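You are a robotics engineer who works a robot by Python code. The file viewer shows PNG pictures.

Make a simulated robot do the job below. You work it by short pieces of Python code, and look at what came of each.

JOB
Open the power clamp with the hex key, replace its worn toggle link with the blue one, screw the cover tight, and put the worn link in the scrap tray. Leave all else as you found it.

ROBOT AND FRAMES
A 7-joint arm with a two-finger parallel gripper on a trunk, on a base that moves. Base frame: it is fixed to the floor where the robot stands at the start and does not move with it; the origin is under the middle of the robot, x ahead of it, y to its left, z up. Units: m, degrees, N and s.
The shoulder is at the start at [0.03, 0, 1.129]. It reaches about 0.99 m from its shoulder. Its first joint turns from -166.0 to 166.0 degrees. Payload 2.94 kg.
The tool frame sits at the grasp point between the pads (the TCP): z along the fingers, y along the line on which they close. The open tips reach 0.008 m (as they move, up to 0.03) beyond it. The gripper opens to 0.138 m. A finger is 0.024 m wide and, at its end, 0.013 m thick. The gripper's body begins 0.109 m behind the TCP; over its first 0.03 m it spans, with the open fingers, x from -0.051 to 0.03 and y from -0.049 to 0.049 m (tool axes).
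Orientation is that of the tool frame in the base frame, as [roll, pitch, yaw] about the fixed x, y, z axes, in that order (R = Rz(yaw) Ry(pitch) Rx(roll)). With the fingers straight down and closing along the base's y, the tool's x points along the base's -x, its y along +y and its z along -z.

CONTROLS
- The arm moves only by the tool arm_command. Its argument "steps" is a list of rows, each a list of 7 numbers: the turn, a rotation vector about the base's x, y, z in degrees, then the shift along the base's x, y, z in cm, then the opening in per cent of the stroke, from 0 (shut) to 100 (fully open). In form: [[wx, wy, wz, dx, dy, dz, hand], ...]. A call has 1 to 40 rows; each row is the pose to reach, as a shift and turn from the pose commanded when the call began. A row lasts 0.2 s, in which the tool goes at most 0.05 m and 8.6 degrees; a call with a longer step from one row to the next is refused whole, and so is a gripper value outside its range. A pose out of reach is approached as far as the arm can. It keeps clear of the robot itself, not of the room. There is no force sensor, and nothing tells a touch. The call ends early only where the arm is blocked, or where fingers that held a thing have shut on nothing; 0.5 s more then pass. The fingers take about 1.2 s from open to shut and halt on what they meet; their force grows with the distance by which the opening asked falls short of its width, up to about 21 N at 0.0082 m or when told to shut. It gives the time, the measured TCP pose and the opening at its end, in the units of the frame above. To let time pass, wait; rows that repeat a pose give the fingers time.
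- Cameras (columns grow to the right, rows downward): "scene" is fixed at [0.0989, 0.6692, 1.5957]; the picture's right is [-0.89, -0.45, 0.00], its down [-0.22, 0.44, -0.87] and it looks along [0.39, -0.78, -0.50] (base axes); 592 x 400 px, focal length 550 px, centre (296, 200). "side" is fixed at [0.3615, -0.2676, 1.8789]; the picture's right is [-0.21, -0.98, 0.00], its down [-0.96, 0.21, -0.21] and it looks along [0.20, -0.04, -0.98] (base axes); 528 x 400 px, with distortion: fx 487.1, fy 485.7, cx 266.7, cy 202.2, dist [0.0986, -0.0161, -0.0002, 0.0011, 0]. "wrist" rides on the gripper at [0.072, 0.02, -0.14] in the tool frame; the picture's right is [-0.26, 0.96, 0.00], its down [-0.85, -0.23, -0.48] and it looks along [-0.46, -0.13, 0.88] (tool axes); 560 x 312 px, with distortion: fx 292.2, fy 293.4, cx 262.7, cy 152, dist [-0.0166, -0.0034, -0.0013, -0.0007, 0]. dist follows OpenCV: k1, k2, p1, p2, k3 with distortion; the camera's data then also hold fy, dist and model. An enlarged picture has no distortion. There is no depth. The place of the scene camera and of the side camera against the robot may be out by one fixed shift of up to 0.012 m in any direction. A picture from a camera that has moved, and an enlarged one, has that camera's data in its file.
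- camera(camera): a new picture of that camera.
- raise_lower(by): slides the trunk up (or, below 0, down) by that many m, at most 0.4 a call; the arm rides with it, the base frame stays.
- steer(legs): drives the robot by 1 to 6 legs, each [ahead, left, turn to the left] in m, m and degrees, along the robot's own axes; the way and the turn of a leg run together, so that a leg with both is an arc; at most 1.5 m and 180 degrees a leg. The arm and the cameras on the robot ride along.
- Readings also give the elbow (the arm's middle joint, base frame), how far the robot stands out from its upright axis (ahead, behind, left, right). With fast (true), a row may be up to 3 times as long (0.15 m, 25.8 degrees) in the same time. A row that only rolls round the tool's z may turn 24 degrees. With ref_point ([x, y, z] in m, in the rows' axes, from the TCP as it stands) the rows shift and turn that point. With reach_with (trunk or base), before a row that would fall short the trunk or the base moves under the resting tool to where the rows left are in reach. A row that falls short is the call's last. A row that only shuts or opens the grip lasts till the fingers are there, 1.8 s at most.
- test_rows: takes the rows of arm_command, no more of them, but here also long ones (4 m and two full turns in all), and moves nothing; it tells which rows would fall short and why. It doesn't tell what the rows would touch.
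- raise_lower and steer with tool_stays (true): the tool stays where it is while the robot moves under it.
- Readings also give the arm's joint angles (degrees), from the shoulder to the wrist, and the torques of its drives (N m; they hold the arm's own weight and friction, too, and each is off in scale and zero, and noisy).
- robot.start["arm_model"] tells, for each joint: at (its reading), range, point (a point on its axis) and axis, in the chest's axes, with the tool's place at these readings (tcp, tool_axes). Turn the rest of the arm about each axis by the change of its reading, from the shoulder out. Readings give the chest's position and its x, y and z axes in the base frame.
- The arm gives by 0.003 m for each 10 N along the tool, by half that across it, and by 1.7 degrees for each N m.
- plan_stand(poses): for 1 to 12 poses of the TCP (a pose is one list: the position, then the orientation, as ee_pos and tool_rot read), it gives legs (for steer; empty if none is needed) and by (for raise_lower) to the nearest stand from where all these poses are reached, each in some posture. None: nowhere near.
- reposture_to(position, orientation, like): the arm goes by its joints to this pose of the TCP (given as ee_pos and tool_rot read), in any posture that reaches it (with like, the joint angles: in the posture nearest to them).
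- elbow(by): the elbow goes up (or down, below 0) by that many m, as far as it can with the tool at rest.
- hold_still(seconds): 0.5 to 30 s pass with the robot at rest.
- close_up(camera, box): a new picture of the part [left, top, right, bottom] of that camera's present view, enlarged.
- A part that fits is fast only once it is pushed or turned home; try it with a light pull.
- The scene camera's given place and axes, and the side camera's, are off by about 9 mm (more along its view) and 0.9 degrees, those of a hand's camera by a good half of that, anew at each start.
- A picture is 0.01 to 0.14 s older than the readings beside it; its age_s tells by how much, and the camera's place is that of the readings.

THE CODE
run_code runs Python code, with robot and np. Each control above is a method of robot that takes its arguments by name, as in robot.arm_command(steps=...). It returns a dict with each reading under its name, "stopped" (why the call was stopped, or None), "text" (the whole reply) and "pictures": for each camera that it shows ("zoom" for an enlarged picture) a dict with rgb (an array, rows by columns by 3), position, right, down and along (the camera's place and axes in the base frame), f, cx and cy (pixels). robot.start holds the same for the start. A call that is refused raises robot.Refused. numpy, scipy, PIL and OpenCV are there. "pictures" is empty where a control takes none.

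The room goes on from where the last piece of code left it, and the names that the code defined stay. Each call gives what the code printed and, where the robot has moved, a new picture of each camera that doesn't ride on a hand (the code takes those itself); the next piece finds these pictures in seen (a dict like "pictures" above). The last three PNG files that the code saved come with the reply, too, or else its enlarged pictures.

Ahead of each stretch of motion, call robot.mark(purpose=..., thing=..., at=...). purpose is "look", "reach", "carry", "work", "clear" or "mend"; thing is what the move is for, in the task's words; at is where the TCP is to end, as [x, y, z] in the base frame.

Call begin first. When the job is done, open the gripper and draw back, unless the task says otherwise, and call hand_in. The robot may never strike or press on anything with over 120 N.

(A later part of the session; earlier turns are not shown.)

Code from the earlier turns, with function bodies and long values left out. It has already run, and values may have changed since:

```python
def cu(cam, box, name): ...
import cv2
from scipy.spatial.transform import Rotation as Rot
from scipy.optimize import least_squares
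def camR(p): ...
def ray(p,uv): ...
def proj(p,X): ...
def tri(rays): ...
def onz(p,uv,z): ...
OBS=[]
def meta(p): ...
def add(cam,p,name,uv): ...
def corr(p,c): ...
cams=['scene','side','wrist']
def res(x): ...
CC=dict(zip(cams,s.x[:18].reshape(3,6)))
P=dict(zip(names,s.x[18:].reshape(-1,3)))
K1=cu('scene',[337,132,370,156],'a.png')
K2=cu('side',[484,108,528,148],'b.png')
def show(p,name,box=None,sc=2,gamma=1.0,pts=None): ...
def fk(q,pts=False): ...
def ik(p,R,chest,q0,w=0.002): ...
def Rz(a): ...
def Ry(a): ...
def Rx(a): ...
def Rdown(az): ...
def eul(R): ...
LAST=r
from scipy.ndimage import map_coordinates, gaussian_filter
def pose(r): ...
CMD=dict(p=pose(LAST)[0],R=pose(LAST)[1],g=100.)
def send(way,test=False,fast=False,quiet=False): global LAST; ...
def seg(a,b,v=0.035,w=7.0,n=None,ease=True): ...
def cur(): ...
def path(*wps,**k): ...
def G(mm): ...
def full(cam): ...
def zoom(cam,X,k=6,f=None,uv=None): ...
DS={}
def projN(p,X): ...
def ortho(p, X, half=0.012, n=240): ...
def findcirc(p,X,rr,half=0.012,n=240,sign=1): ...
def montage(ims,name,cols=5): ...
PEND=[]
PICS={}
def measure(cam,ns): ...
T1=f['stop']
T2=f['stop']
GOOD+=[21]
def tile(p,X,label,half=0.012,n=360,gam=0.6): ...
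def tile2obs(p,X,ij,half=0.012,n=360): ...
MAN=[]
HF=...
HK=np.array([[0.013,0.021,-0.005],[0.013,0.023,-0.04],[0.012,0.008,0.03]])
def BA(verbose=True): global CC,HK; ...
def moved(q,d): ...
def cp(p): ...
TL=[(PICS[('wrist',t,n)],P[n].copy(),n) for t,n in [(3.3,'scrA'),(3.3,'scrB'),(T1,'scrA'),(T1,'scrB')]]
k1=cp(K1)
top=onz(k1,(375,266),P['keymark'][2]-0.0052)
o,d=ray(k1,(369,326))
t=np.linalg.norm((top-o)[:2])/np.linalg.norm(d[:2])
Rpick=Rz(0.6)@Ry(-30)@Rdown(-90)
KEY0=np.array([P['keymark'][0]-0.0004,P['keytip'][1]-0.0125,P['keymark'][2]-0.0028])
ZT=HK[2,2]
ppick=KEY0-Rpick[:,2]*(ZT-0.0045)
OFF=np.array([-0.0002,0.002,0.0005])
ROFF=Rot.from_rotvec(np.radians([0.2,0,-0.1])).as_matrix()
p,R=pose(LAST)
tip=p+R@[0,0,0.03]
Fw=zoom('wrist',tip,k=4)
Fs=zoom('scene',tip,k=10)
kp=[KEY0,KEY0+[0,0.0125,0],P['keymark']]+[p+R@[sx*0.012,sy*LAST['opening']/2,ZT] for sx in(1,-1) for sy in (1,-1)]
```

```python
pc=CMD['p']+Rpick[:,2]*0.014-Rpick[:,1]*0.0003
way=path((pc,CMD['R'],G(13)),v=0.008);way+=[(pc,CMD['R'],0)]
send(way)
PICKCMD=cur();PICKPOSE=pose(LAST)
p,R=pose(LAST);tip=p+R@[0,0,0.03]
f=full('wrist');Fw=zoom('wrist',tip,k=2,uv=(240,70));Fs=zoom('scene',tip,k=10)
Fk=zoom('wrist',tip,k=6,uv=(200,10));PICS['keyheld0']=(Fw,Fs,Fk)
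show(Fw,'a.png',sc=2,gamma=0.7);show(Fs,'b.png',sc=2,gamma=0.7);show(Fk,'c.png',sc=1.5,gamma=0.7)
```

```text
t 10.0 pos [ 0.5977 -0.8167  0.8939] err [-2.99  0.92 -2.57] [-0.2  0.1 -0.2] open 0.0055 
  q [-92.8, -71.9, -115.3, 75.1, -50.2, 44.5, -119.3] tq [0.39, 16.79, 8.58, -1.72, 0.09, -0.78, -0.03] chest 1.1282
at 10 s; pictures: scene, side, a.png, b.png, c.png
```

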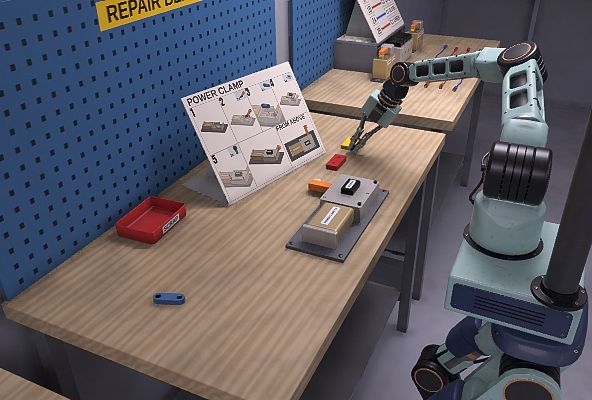

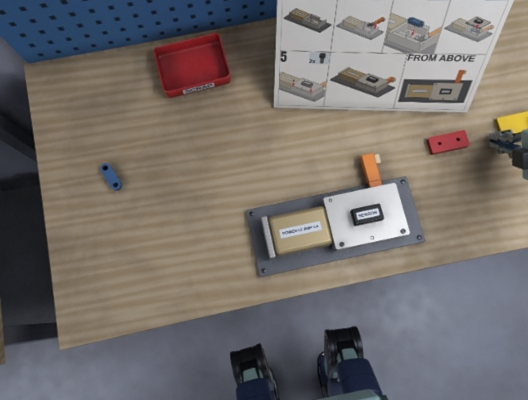

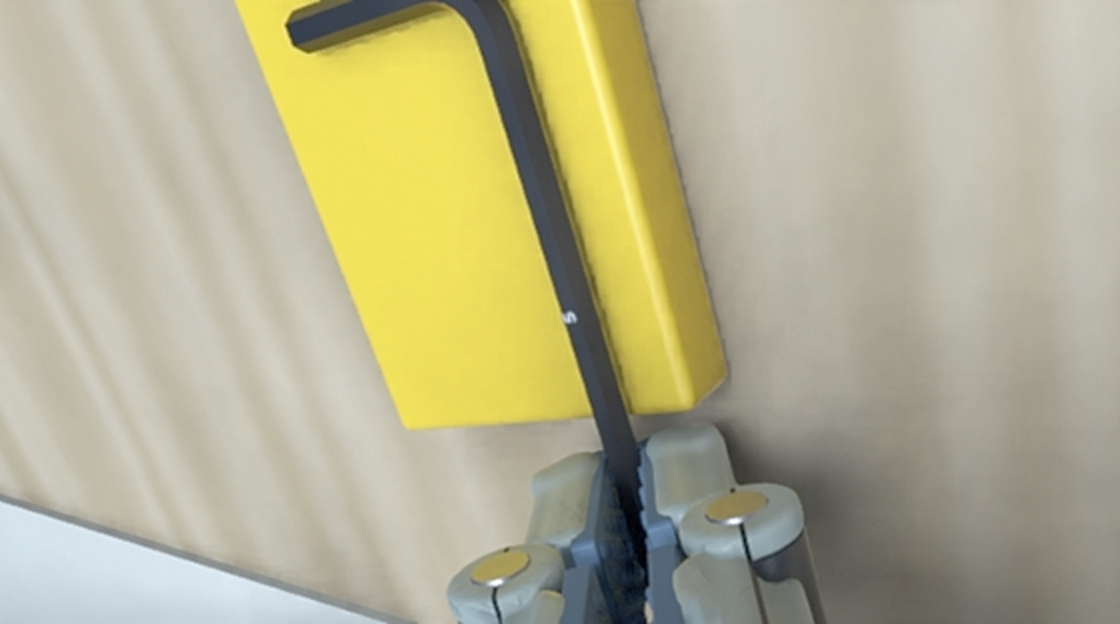

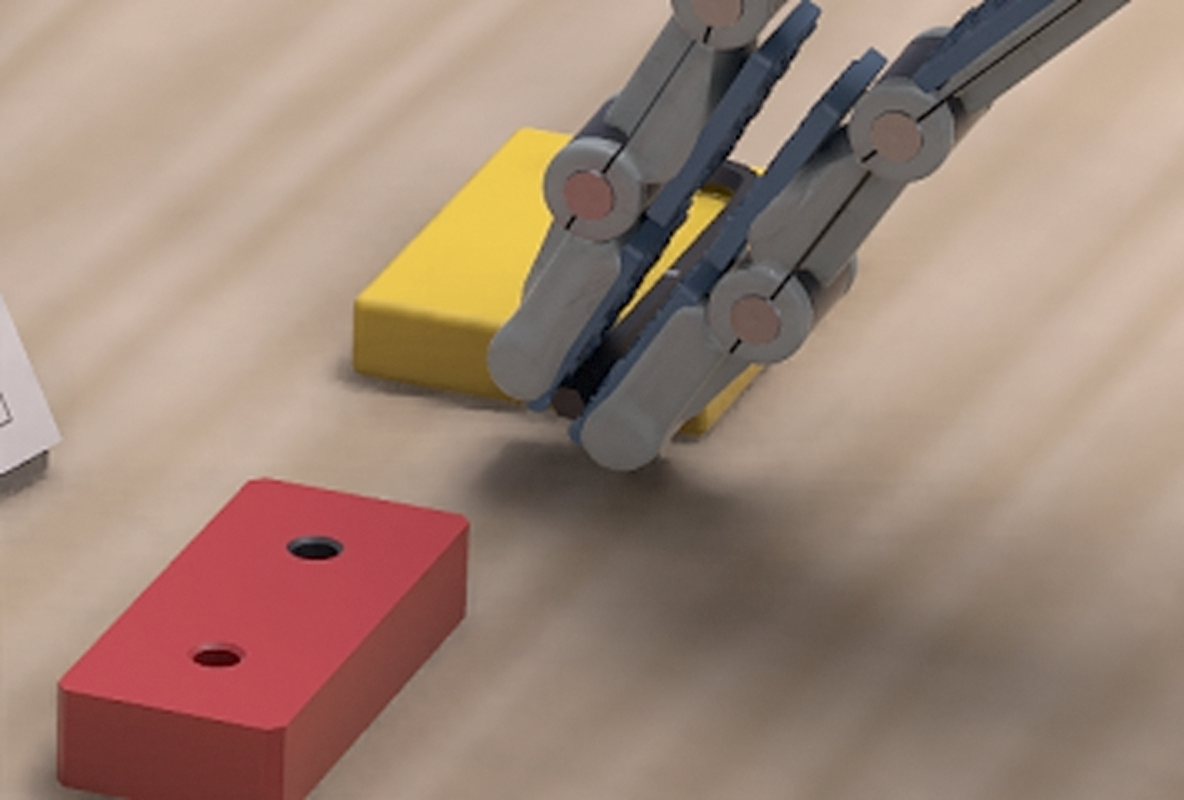

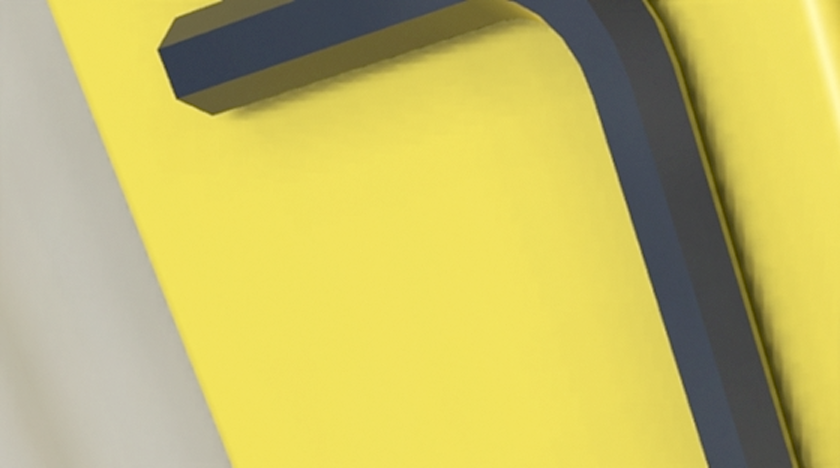

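```python
for nm,(p,R) in {'read':pose(LAST),'cmd':(CMD['p']+OFF,ROFF@CMD['R'])}.items():
    print(nm,projN(cp(Fs),[p+R@[-HK[k,0],0,HK[k,2]] for k in(0,1)])*2)
print('seen',(588+755)/2,(196+319)/2)
KD=dict(Ls=0.0335,Ll=0.091,Rb=0.0075,af=0.005)
def keypts(t,KD=KD):
    # t: arc length from short tip. key frame: x = along long arm toward its free end, z = from tip up to the bend. returns (n,6,3)
    t=np.atleast_1d(t);a=KD['Ls']-KD['Rb'];ph=np.clip((t-a)/KD['Rb'],0,np.pi/2);ex=np.clip(t-a-KD['Rb']*np.pi/2,0,None)
    c=np.stack([KD['Rb']*(1-np.cos(ph))+ex,0*t,np.minimum(t,a)+KD['Rb']*np.sin(ph)],-1)
    u=np.stack([np.cos(ph),0*t,-np.sin(ph)],-1);th=np.arange(6)*np.pi/3;r=KD['af']/np.sqrt(3)
    return c[:,None]+r*(np.cos(th)[None,:,None]*u[:,None]+np.sin(th)[None,:,None]*np.array([0,1,0]))
def keylen(KD=KD): return KD['Ls']+KD['Ll']-2*KD['Rb']+KD['Rb']*np.pi/2
def keysil(q,o,R,rng,ends=(0,),KD=KD):
    S=[]
    for a,b in rng:
        t=np.arange(a,b,0.001);U=projN(q,o+keypts(t,KD)@R.T);V=projN(q,o+keypts(t+1e-4,KD)@R.T)
        for i in range(len(t)):
            d=(V[i]-U[i]).mean(0);d/=np.linalg.norm(d);n=np.array([-d[1],d[0]]);s=U[i]@n
            S+=[(t[i],s.argmax(),s.argmax(),0,n),(t[i],s.argmin(),s.argmin(),0,-n)]
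    for e in ends:
        t=0. if e==0 else keylen(KD);U=projN(q,o+keypts(t,KD)[0]@R.T);V=projN(q,o+keypts(t+(1e-3 if e==0 else -1e-3),KD)[0]@R.T);d=(U-V).mean(0);d/=np.linalg.norm(d)
        for k in range(6):
            a,b=U[k],U[(k+1)%6];n=np.array([-(b-a)[1],(b-a)[0]]);n/=np.linalg.norm(n)
            if n@((a+b)/2-U.mean(0))<0:n=-n
            if n@d>0.3: S+=[(t if e==0 else -1,k,(k+1)%6,w,n) for w in(0.25,0.5,0.75)]
    return S
def silpts(S,KD=KD):
    t=np.array([s[0] if s[0]>=0 else keylen(KD) for s in S]);K=keypts(t,KD);i=np.arange(len(S));w=np.array([s[3] for s in S])[:,None]
    return K[i,[s[1] for s in S]]*(1-w)+K[i,[s[2] for s in S]]*w
def edges(p,U,N,rad):
    if 'g' not in p: p['g']=gaussian_filter(p['rgb'].astype(float).max(2),0.8)
    s=np.arange(-rad,rad+.01,0.25);C=U[:,None]+N[:,None]*s[None,:,None]-0.5
    v=map_coordinates(p['g'],[C[...,1],C[...,0]],order=3,mode='nearest');d=np.gradient(v,axis=1)*4
    k=(d*(1-0.3*(s/rad)**2)).argmax(1);H,W=p['g'].shape
    ok=(d[np.arange(len(k)),k]>5)&(U[:,0]>2)&(U[:,0]<W-2)&(U[:,1]>2)&(U[:,1]<H-2)&(k>0)&(k<len(s)-1)
    return s[k],ok
def fitkey(views,o,R,sp=0.003,sr=3,dims=False,rads=(14,8,4,3),prior=None):
    o0,R0_=o.copy(),R.copy();x=np.zeros(9)
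    def un(x):
        kd=dict(KD);kd['Ls']+=x[6];kd['Ll']+=x[7];kd['Rb']+=x[8]
        return o0+x[:3],Rot.from_rotvec(x[3:6]).as_matrix()@R0_,kd
    for rad in rads:
        o,R,kd=un(x);D=[]
        for q,rng,ends in views:
            S=keysil(q,o,R,rng,ends,kd);U=projN(q,o+silpts(S,kd)@R.T);N=np.array([s[4] for s in S]);d,ok=edges(q,U,N,rad);D.append((q,S,U+N*d[:,None],N,ok))
        def res(x):
            o,R,kd=un(x);r=[(((projN(q,o+silpts(S,kd)@R.T)-E)*N).sum(1))[ok] for q,S,E,N,ok in D]
            return np.concatenate(r+[x[:3]/sp,x[3:6]/np.radians(sr),x[6:]/(0.003 if dims else 1e-6)]+([prior(o,R)] if prior else []))
        s=least_squares(res,x,x_scale=0.001,loss='soft_l1');x=s.x
    o,R,kd=un(x);print('keyfit rms',np.sqrt(np.mean(s.fun**2)).round(2),[int(d[4].sum()) for d in D])
    return (o,R,kd) if dims else (o,R)
def drawkey(q,o,R,sc=2,gam=0.6,extra=None,tmax=None):
    im=cv2.resize((255*(q['rgb']/255.)**gam).astype(np.uint8),None,fx=sc,fy=sc,interpolation=cv2.INTER_CUBIC)
    S=keysil(q,o,R,[(0,tmax or keylen())],(0,) if tmax else (0,1))
    for u in projN(q,o+silpts(S)@R.T): cv2.circle(im,(int(u[0]*sc),int(u[1]*sc)),1,(0,255,0),-1)
    if extra is not None:
        for u in projN(q,extra): cv2.circle(im,(int(u[0]*sc),int(u[1]*sc)),1,(255,0,255),-1)
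    return im
def intool(p):
    q=corr(p,CC['wrist']);q=dict(q);q['position']=WPOS.copy();q['right'],q['down'],q['along']=WR.T;return q
ws=[v for k,v in PICS.items() if isinstance(k,tuple) and k[0]=='wrist' and v is not None]+[Fw]
WP0=np.mean([p['tool'][1].T@(p['position']-p['tool'][0]) for p in ws],0);WR0=Rot.from_matrix([p['tool'][1].T@camR(p) for p in ws]).mean().as_matrix()
print(WP0,np.std([p['tool'][1].T@(p['position']-p['tool'][0]) for p in ws],0))
WPOS=WP0+WR0@CC['wrist'][:3];WR=WR0@Rot.from_rotvec(CC['wrist'][3:]).as_matrix()
Rk=Rz(0.6)@np.array([[0,1,0],[0,0,-1],[-1,0,0.]]).T;ok_=np.array([0.614,-0.803,0.8729])-Rk@[KD['Ll'],0,KD['Ls']]
o,R,kd=fitkey([(cp(K1),[(0,0.12)],(0,1)),(cp(K2),[(0,0.12)],(0,1))],ok_,Rk,dims=True)
print(o,eul(Rk.T@R),kd);KD.update(kd);KEYHOME=(o,R)
montage([drawkey(cp(K1),o,R,1),drawkey(cp(K2),o,R,1)],'a.png')
pt,Rt=CMD['p']+OFF,ROFF@CMD['R']
ot,Rkt=fitkey([(intool(Fw),[(0,0.093)],(0,))],Rt.T@(o-pt),Rt.T@Rk)
ot,Rkt=fitkey([(intool(Fw),[(0,0.093)],(0,)),(intool(Fk),[(0,0.06)],(0,))],ot,Rkt,rads=(5,3))
print(Rt.T@(o-pt),ot,eul((Rt.T@Rk).T@Rkt),ot+Rkt@[0.079,0,KD['Ls']])
montage([drawkey(intool(Fw),ot,Rkt),drawkey(intool(Fk),ot,Rkt)],'b.png',1)
```

```text
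read [[674.2111 276.9301]
 [809.6122  88.3555]]
cmd [[655.7535 257.4809]
 [791.9622  68.083 ]]
seen 671.5 257.5
[ 0.0731  0.0182 -0.1405] [0.0007 0.0008 0.0005]
keyfit rms 1.05 [233, 220]
[ 0.6479 -0.8949  0.8727] [ 0.0592  0.0066 -0.4994] {'Ls': np.float64(0.033140191899633444), 'Ll': np.float64(0.09265439697157399), 'Rb': np.float64(0.008303486417709753), 'af': 0.005}
keyfit rms 0.68 [160]
keyfit rms 0.77 [161, 91]
[ 0.0797 -0.0282  0.0443] [ 0.0786 -0.025   0.0288] [ 4.9881  0.0159 -0.5853] [-0.0004  0.0017  0.0091]
at 10 s; pictures: a.png, b.png
```

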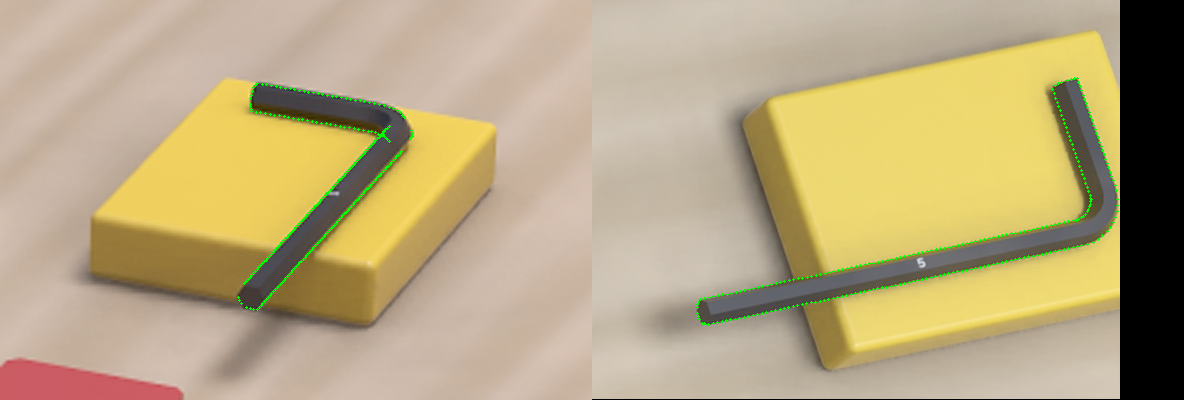

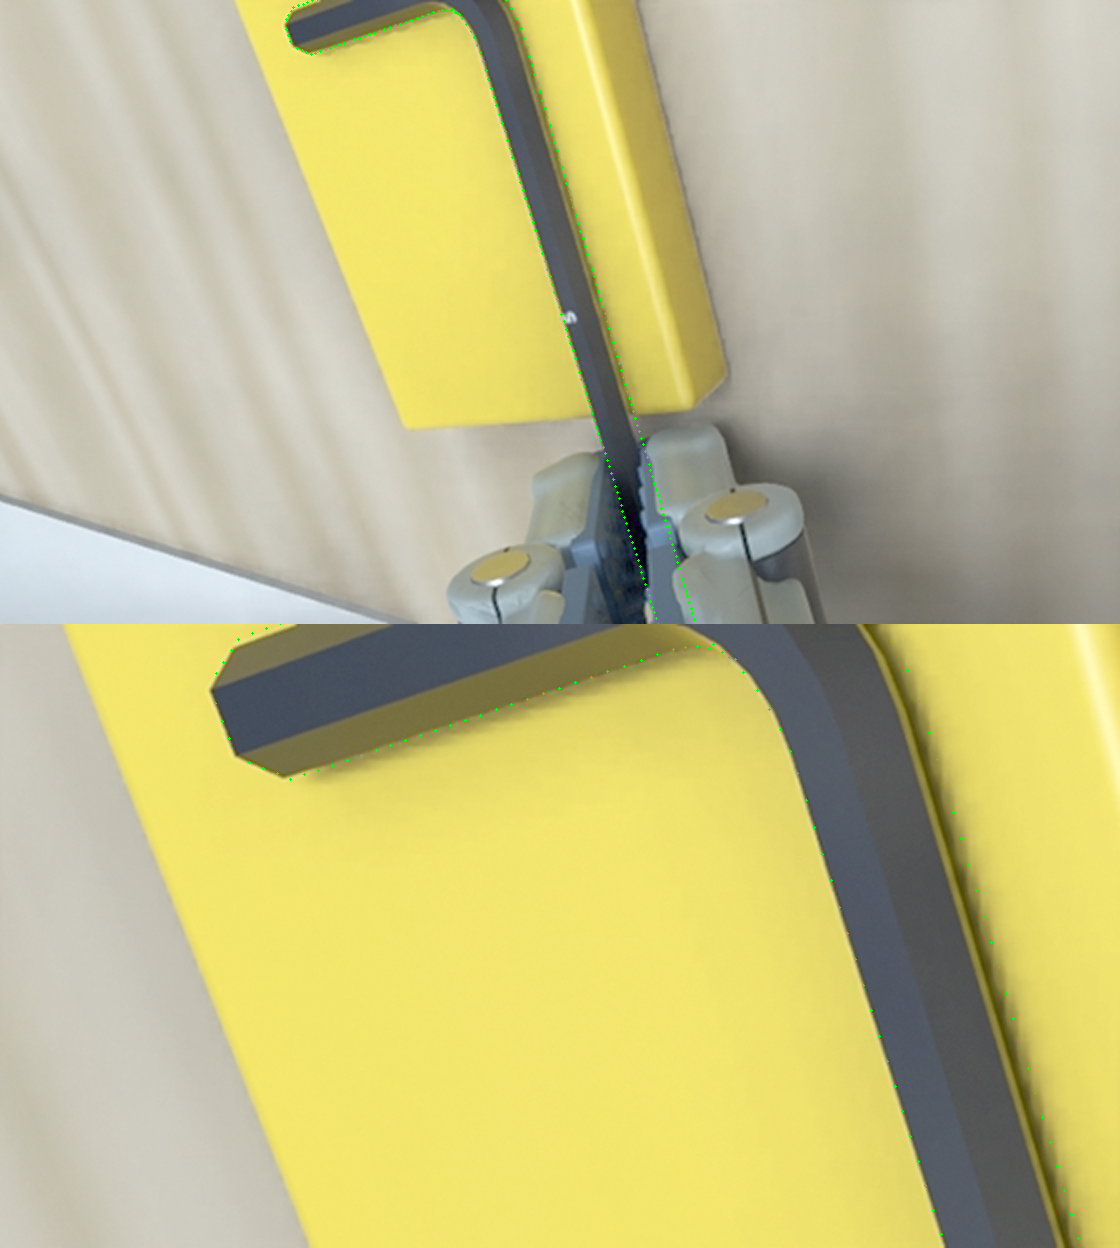

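```python
KD.update(Ls=0.0325,Ll=0.0915,Rb=0.0075)
def Rh(b,t,r): return Rz(b)@Ry(-t)@Rdown(r)
def sm(s): s=np.clip(s,0,1);return s*s*(3-2*s)
Rkt=Rpick.T@Rk;ot=np.array([0,0,0.028])-Rkt@[0.079,0,KD['Ls']];print(ot)
Rst=Rh(-20,60,90);print((Rst@Rkt)[:,2])
OFF=np.array([-0.0007,0.0017,0.0])
pst=P['hole_red']+[0,0,0.018]-Rst@ot-OFF
p0=CMD['p'].copy();way=[(p0+[0,0,0.008],CMD['R'],0),(p0+[0,0,0.025],CMD['R'],0)]
n=30
for s in np.arange(1,n+1)/n:
    u=0.5*s+0.5*sm(s)
    way.append(((p0+[0,0,0.025])*(1-u)+pst*u+[0,0,0.075*np.sin(np.pi*s)],ROFF.T@Rh(0.6-20.6*u,30+30*u,270-180*u),0))
print(np.array([p+R@ot for p,R,g in way])[::3])
send(way,test=True)
```

```text
[ 0.079  -0.0281  0.0442]
[ 0. -0.  1.]
[[ 0.6482 -0.8961  0.8805]
 [ 0.6381 -0.8977  0.9095]
 [ 0.6175 -0.8962  0.9226]
 [ 0.5938 -0.8856  0.9281]
 [ 0.5732 -0.8628  0.9262]
 [ 0.5619 -0.8294  0.9197]
 [ 0.5633 -0.791   0.9123]
 [ 0.5759 -0.7554  0.907 ]
 [ 0.5941 -0.7282  0.9038]
 [ 0.6121 -0.7115  0.9004]
 [ 0.6255 -0.7035  0.8937]]
would fall short: row 29, 30, 31 (row 29: joint 5, 7 at its end (1 is at the shoulder); short by 0.001 m and 5.0 degrees; another posture of the arm reaches the last pose; with reach_with the robot looks for a place from which the rows are in reach)
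at 10 s; pictures: scene, side
```

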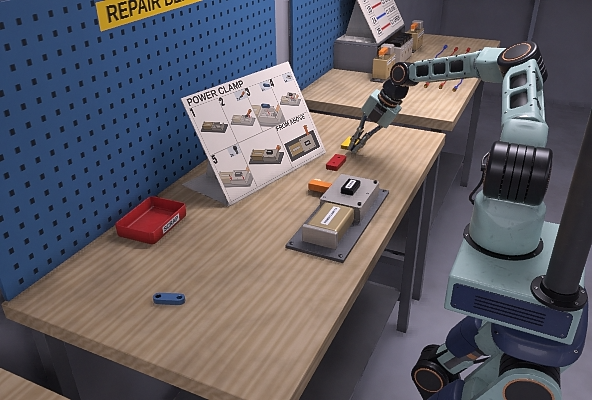

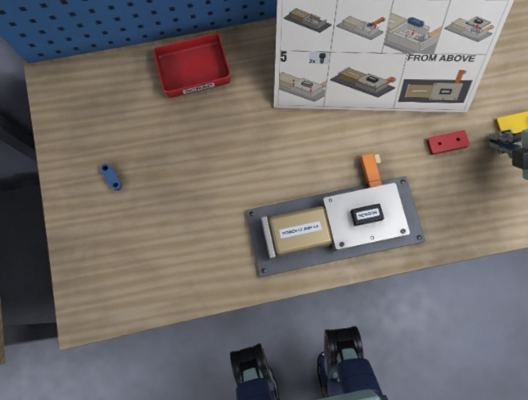

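```python
print(LAST['elbow'])
def simq(way,q=None):
    q=np.array(LAST['joint angles']) if q is None else q;ch=np.array(LAST['chest position']);out=[]
    for p,R,g in way: q,e=ik(np.array(p),R,ch,q,w=0.05);out.append(q)
    return np.array(out)
def mkway(b):
    Rst=Rh(b,60,90);pst=P['hole_red']+[0,0,0.015]-Rst@ot-OFF
    way=[(p0+[0,0,0.008],CMD['R'],0),(p0+[0,0,0.025],CMD['R'],0)];n=28
    for s in np.arange(1,n+1)/n:
        u=0.5*s+0.5*sm(s)
        way.append(((p0+[0,0,0.025])*(1-u)+pst*u+[0,0,0.08*np.sin(np.pi*s)],ROFF.T@Rh(0.6+(b-0.6)*u,30+30*u,270-180*u),0))
    return way
for b in [5,15,25]:
    way=mkway(b);w2=way+seg(way[-1],(P['hole_red']+[0,-0.03,0.045],Rh(b,0,90),10),n=6)
    print(b);send(w2,test=True);print(simq(w2)[[8,15,22,29,32,35]].round(0))
```

```text
[0.1554, -0.6678, 1.2268]
5
every row is in reach
[[ -89.  -64. -114.   78.  -37.   43.  -90.]
 [ -86.  -59. -118.   83.  -18.   34.  -52.]
 [ -83.  -61. -121.   89.    3.   26.  -22.]
 [ -82.  -70. -122.   90.   17.   21.   -6.]
 [-109.  -51. -147.   82.   -0.   35.   32.]
 [-127.  -61. -147.   56.  -30.   70.   61.]]
15
every row is in reach
[[ -90.  -65. -113.   76.  -37.   45.  -92.]
 [ -87.  -62. -116.   78.  -19.   40.  -56.]
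 [ -87.  -66. -120.   79.    0.   37.  -25.]
 [ -88.  -73. -124.   77.   13.   37.   -6.]
 [-110.  -55. -147.   75.    1.   43.   22.]
 [-127.  -61. -147.   56.  -30.   70.   51.]]
25
every row is in reach
[[ -90.  -66. -113.   74.  -37.   47.  -95.]
 [ -89.  -65. -115.   72.  -19.   47.  -61.]
 [ -91.  -70. -119.   68.   -2.   49.  -28.]
 [ -94.  -77. -124.   62.    8.   53.   -7.]
 [-109.  -60. -142.   66.   -4.   52.   16.]
 [-127.  -61. -147.   56.  -30.   70.   41.]]
at 10 s; pictures: scene, side
```

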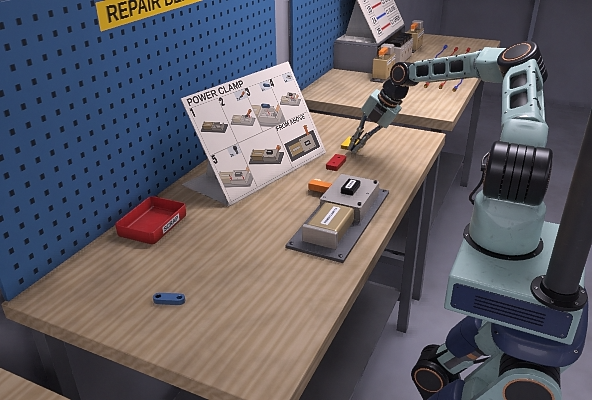

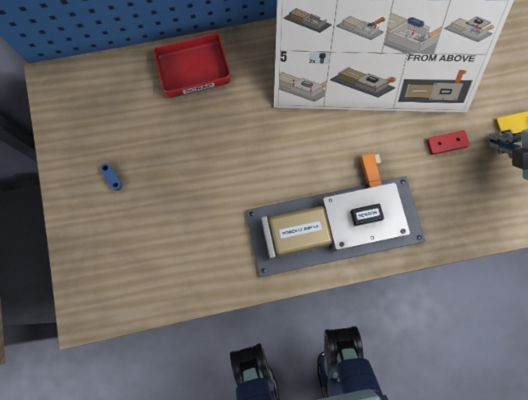

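```python
way=mkway(15);WAY_STAND=way
robot.mark(purpose='carry',thing='hex key',at=[float(v) for v in way[-1][0]-[0,0,0.028]])
send(way)
pt,Rt=pose(LAST);o,R=pt+Rt@ot,Rt@Rkt
mid=o+R@[0.025,0,0.018]
Zs=zoom('scene',mid,k=8);Zd=zoom('side',mid,k=7);Fw=zoom('wrist',None,k=2,uv=(240,70));Fk=zoom('wrist',None,k=6,uv=(180,10))
def circ(c,r,n=36): th=np.linspace(0,2*np.pi,n,endpoint=False);return np.array(c)+r*np.stack([np.cos(th),np.sin(th),0*th],-1)
o1,R1=fitkey([(cp(Zs),[(0,0.085)],(0,)),(cp(Zd),[(0,0.085)],(0,))],o,R)
print(o,o1,eul(R1),eul(R),(o1-P['hole_red'])*1000)
ot1,Rkt1=fitkey([(intool(Fw),[(0,0.088)],(0,))],ot,Rkt,sp=0.001,sr=2)
print(ot,ot1,eul(Rkt.T@Rkt1))
montage([drawkey(cp(Zs),o1,R1,extra=circ(P['hole_red'],0.0042))],'a.png');montage([drawkey(cp(Zd),o1,R1,extra=circ(P['hole_red'],0.0042))],'b.png');montage([drawkey(intool(Fw),ot1,Rkt1)],'c.png')
```

```text
t 16.5 pos [ 0.6254 -0.7847  0.934 ] err [-0.45 -0.03  0.06] [ 0.25 -0.19  0.1 ] open 0.0055 
  q [-88.0, -73.5, -123.6, 76.9, 11.8, 37.0, -6.2] tq [0.13, 17.21, 8.41, -1.66, 0.5, 0.17, 0.1] chest 1.1292
keyfit rms 0.35 [176, 179]
[ 0.6282 -0.7021  0.8876] [ 0.6256 -0.7013  0.8856] [ -0.1334  -0.0814 -74.9953] [  0.2   0.  -74.8] [-2.5708 -0.8715 13.1646]
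keyfit rms 0.46 [153]
[ 0.079  -0.0281  0.0442] [ 0.0789 -0.0285  0.0407] [-0.6811  0.1898  0.0383]
at 16 s; pictures: scene, side, a.png, b.png, c.png
```

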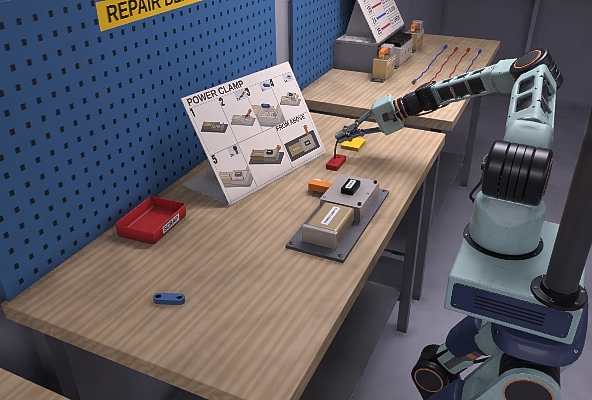

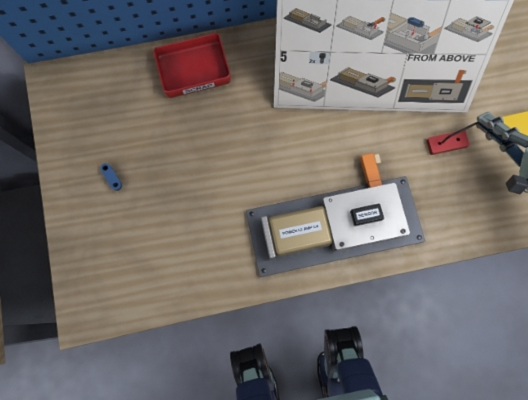

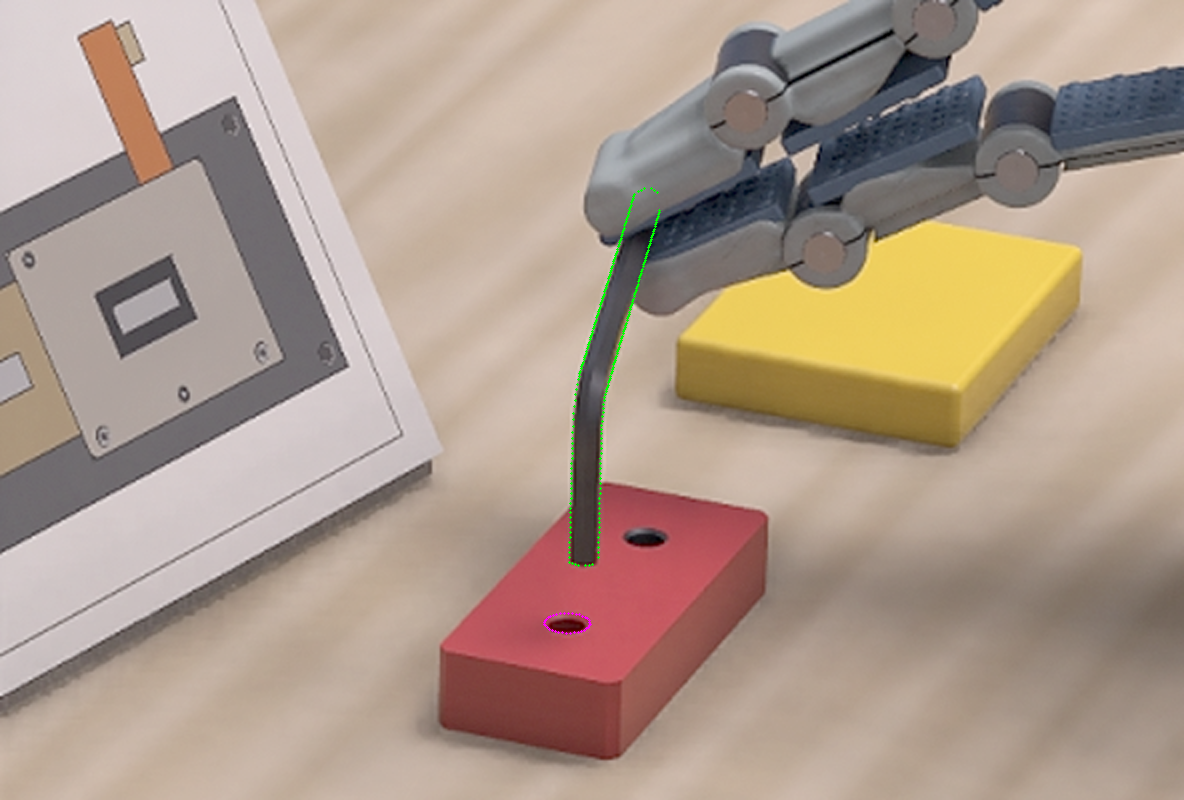

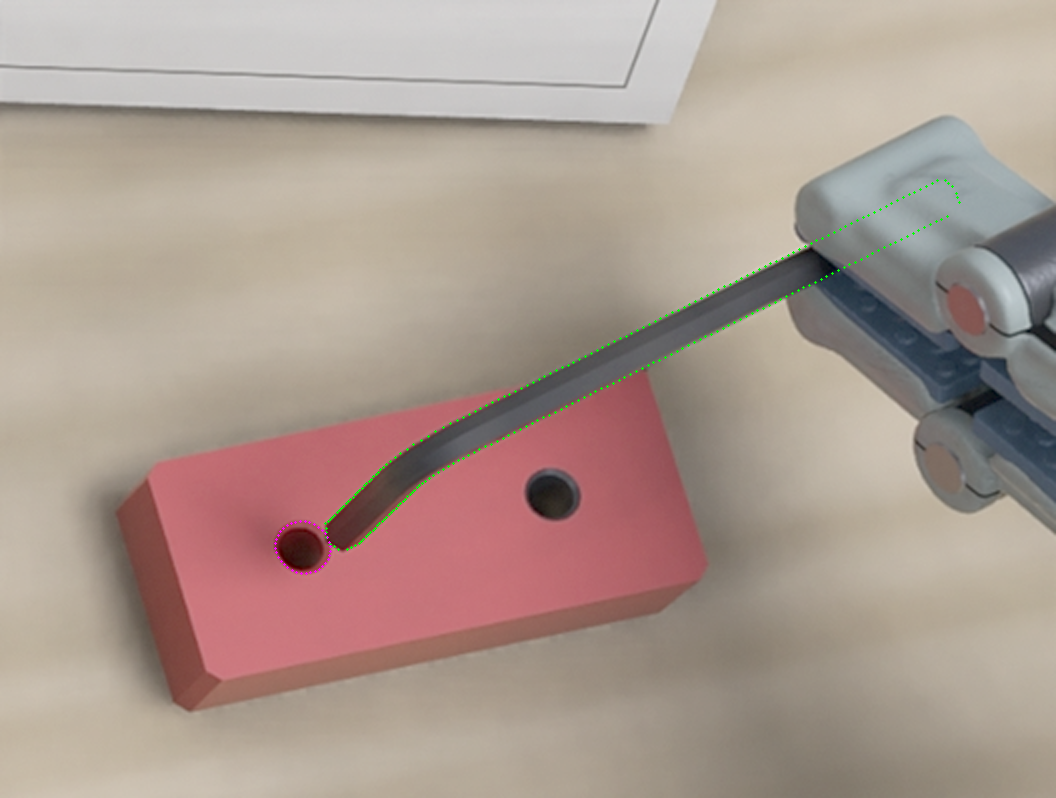

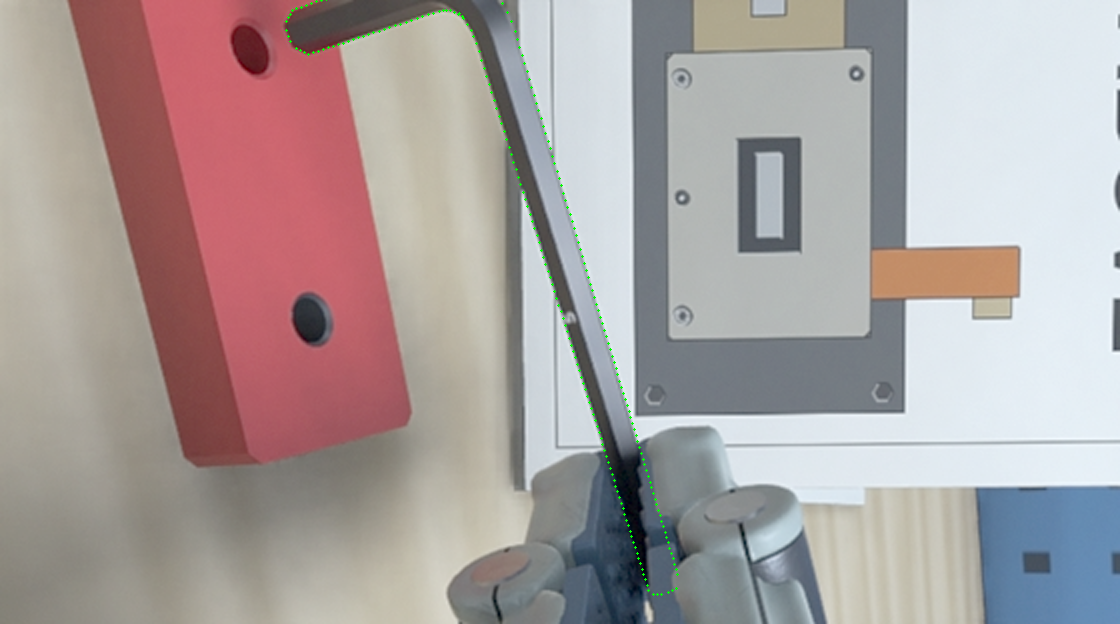

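```python
montage(measure('wrist',['hole_red','hole_dark']),'c.png')
HOLE=P['hole_red']+[0,-0.0002,0]
def dmove(d,v=0.01,g=None,R=None,**k): return send(path((CMD['p']+np.array(d),CMD['R'] if R is None else R,CMD['g'] if g is None else g),v=v),**k)
def keyfix(o,R,rng=(0,0.085),ends=(0,),cams_=('scene','side'),extra=None,mid=(0.025,0,0.018),**k):
    m=o+R@np.array(mid);Z=[cp(zoom(c,m,k=8 if c=='scene' else 7)) for c in cams_]
    o1,R1=fitkey([(q,[rng],ends) for q in Z],o,R,**k)
    montage([drawkey(q,o1,R1,sc=1.5,extra=extra) for q in Z],'a.png');return o1,R1
d=HOLE+[0,0,0.002]-o1
dmove(d,v=0.006)
o1,R1=keyfix(o1+d,R1,extra=circ(HOLE,0.0042));print((o1-HOLE)*1000,eul(R1))
```

```text
22 wrist hole_red [ 6.08 -1.08  0.  ] 4.43 0.62
23 wrist hole_dark [ 5.91 -1.99  0.  ] 4.41 0.92
t 17.3 pos [ 0.6286 -0.7843  0.922 ] err [ 0.18 -0.31 -0.77] [ 0.25 -0.19  0.1 ] open 0.0055 
  q [-88.6, -74.7, -123.8, 76.2, 11.5, 36.6, -6.6] tq [0.06, 17.54, 8.48, -1.94, 0.53, 0.28, 0.08] chest 1.1291
keyfit rms 0.6 [176, 172]
[-0.6117  3.2415  4.5901] [ -0.5299   5.4214 -73.9337]
at 17 s; pictures: scene, side, c.png, a.png
```

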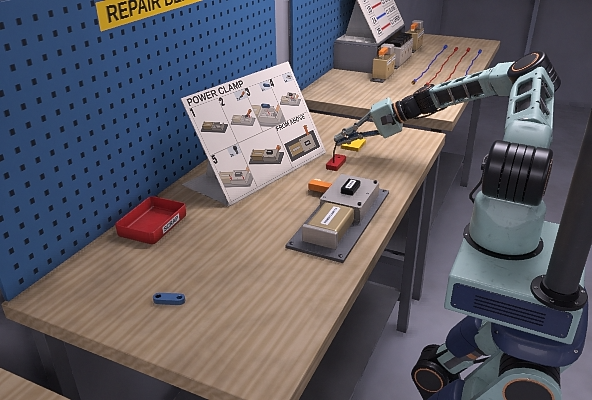

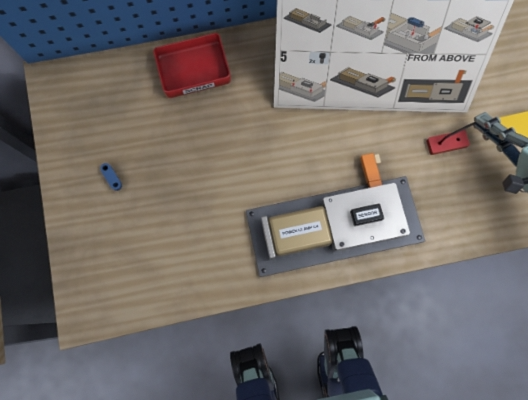

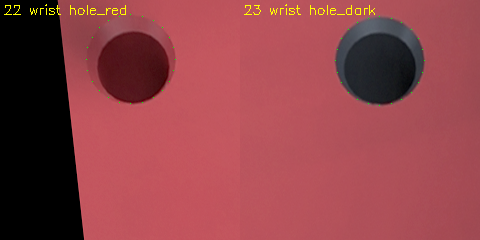

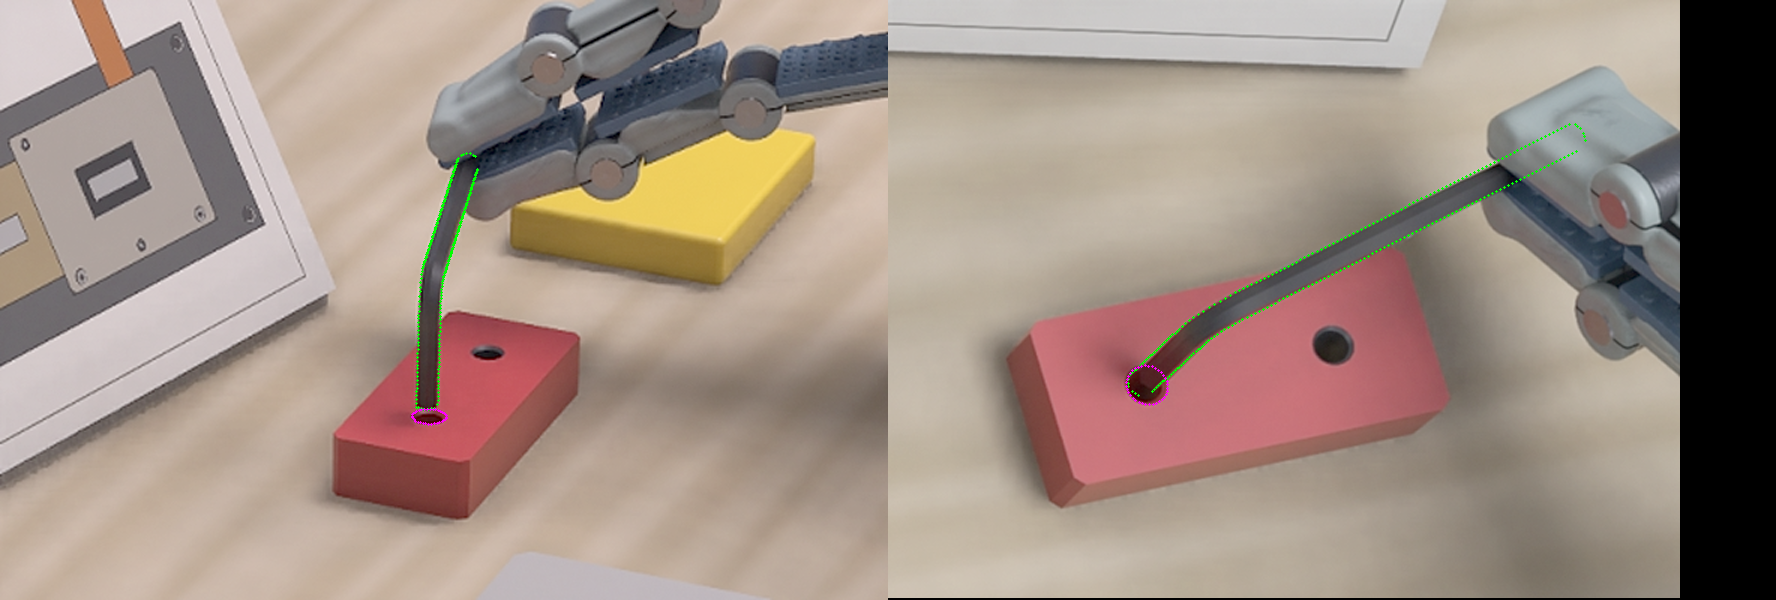

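```python
R1=Rz(-75);o1=HOLE+[0,0,0.002]
m=o1+R1@[0.025,0,0.018];Zs=zoom('scene',m,k=8);Zd=zoom('side',m,k=7)
o1,R1=fitkey([(cp(Zs),[(0.002,0.085)],(0,)),(cp(Zd),[(0.012,0.085)],())],o1,R1,sr=0.05,rads=(6,3,3));print((o1-HOLE)*1000,eul(R1))
Fk=zoom('wrist',None,k=6,uv=(180,10));show(Fk,'b.png',sc=2,gamma=0.6)
montage([drawkey(cp(q),o1,R1,sc=1.5,extra=circ(HOLE,0.0042)) for q in (Zs,Zd)],'a.png')
montage(measure('wrist',['hole_dark']),'c.png')
```

```text
keyfit rms 0.25 [172, 147]
[ 1.0847 -0.5522  2.9149] [ -0.0116  -0.002  -74.9913]
24 wrist hole_dark [ 4.85 -2.89  0.  ] 4.39 0.9
at 17 s; pictures: b.png, a.png, c.png
```

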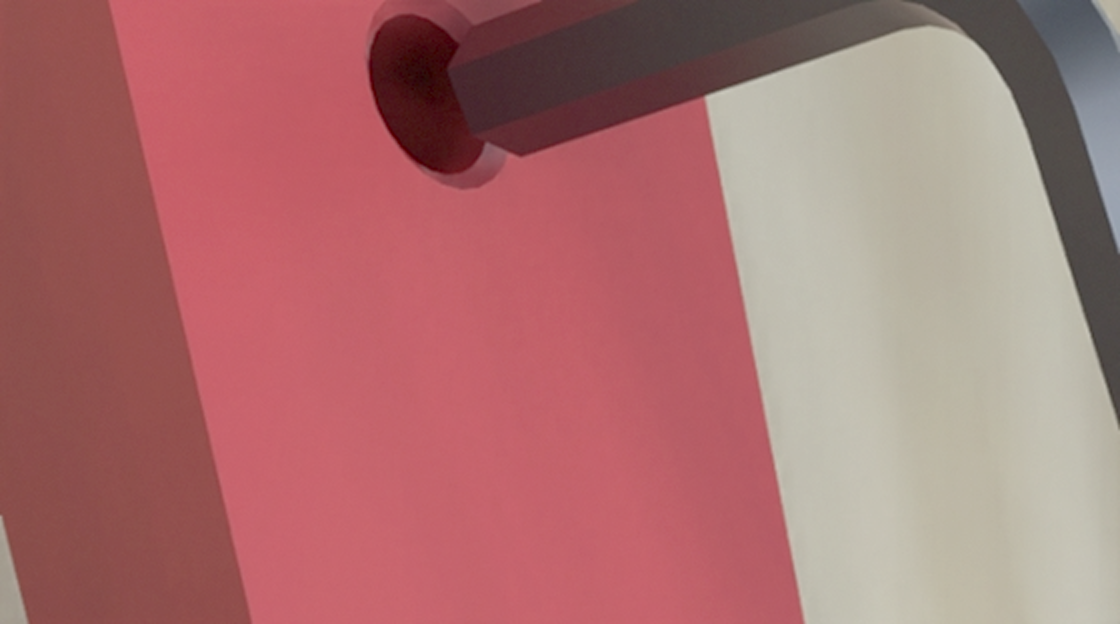

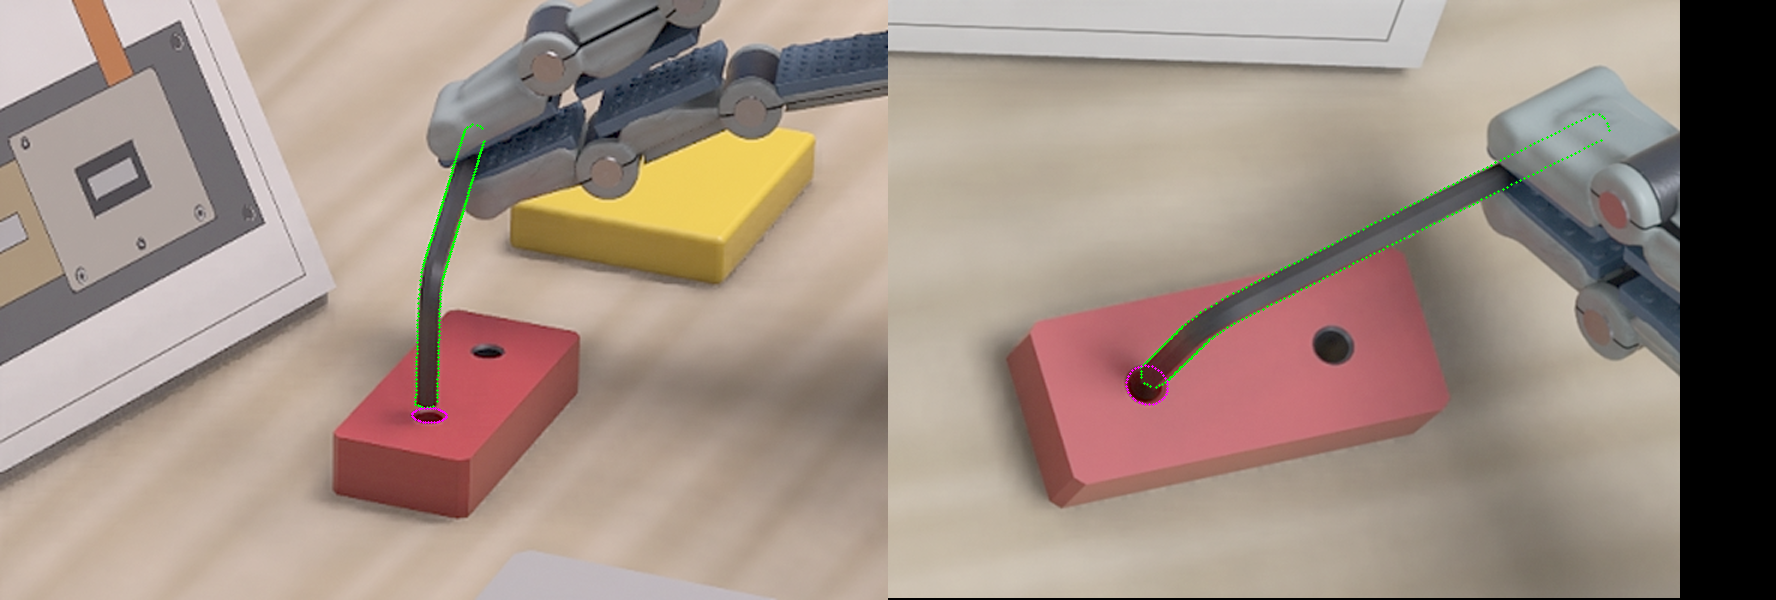

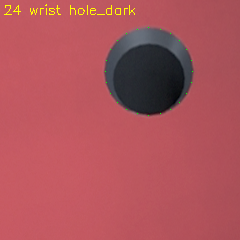

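```python
GOOD+=[22,23,24]
c=CMD['p'].copy()
send([(c+[-0.0008,0.0004,z],CMD['R'],0) for z in(-0.001,-0.003,-0.006,-0.009,-0.012)])
def keyin(o,R,t0=0.015,sr=0.05,t1=0.085,rads=(10,5,3,3)):
    m=o+R@[0.035,0,0.025];Zs=zoom('scene',m,k=8);Zd=zoom('side',m,k=7)
    o,R=fitkey([(cp(Zs),[(t0,t1)],(1,) if t1>0.11 else ()),(cp(Zd),[(t0+0.006,t1)],(1,) if t1>0.11 else ())],o,R,sr=sr,rads=rads);print((o-HOLE)*1000,eul(R))
    montage([drawkey(cp(q),o,R,sc=1.5,extra=circ(HOLE,0.0042)) for q in (Zs,Zd)],'a.png');return o,R
o1,R1=keyin(HOLE+[0,0,-0.009],R1,t0=0.012)
Fk=zoom('wrist',None,k=6,uv=(180,10));show(Fk,'b.png',sc=2,gamma=0.6)
```

```text
t 18.8 pos [ 0.6278 -0.7822  0.9098] err [ 0.18  1.39 -0.97] [ 0.16 -0.22  0.1 ] open 0.0055 
  q [-88.4, -76.0, -123.8, 76.4, 11.1, 35.9, -7.5] tq [-0.1, 16.88, 8.44, -1.51, 0.47, 0.4, 0.08] chest 1.1291
keyfit rms 0.38 [148, 130]
[-0.9246  1.1411 -9.0612] [  0.0017   0.0031 -75.0469]
at 19 s; pictures: scene, side, a.png, b.png
```

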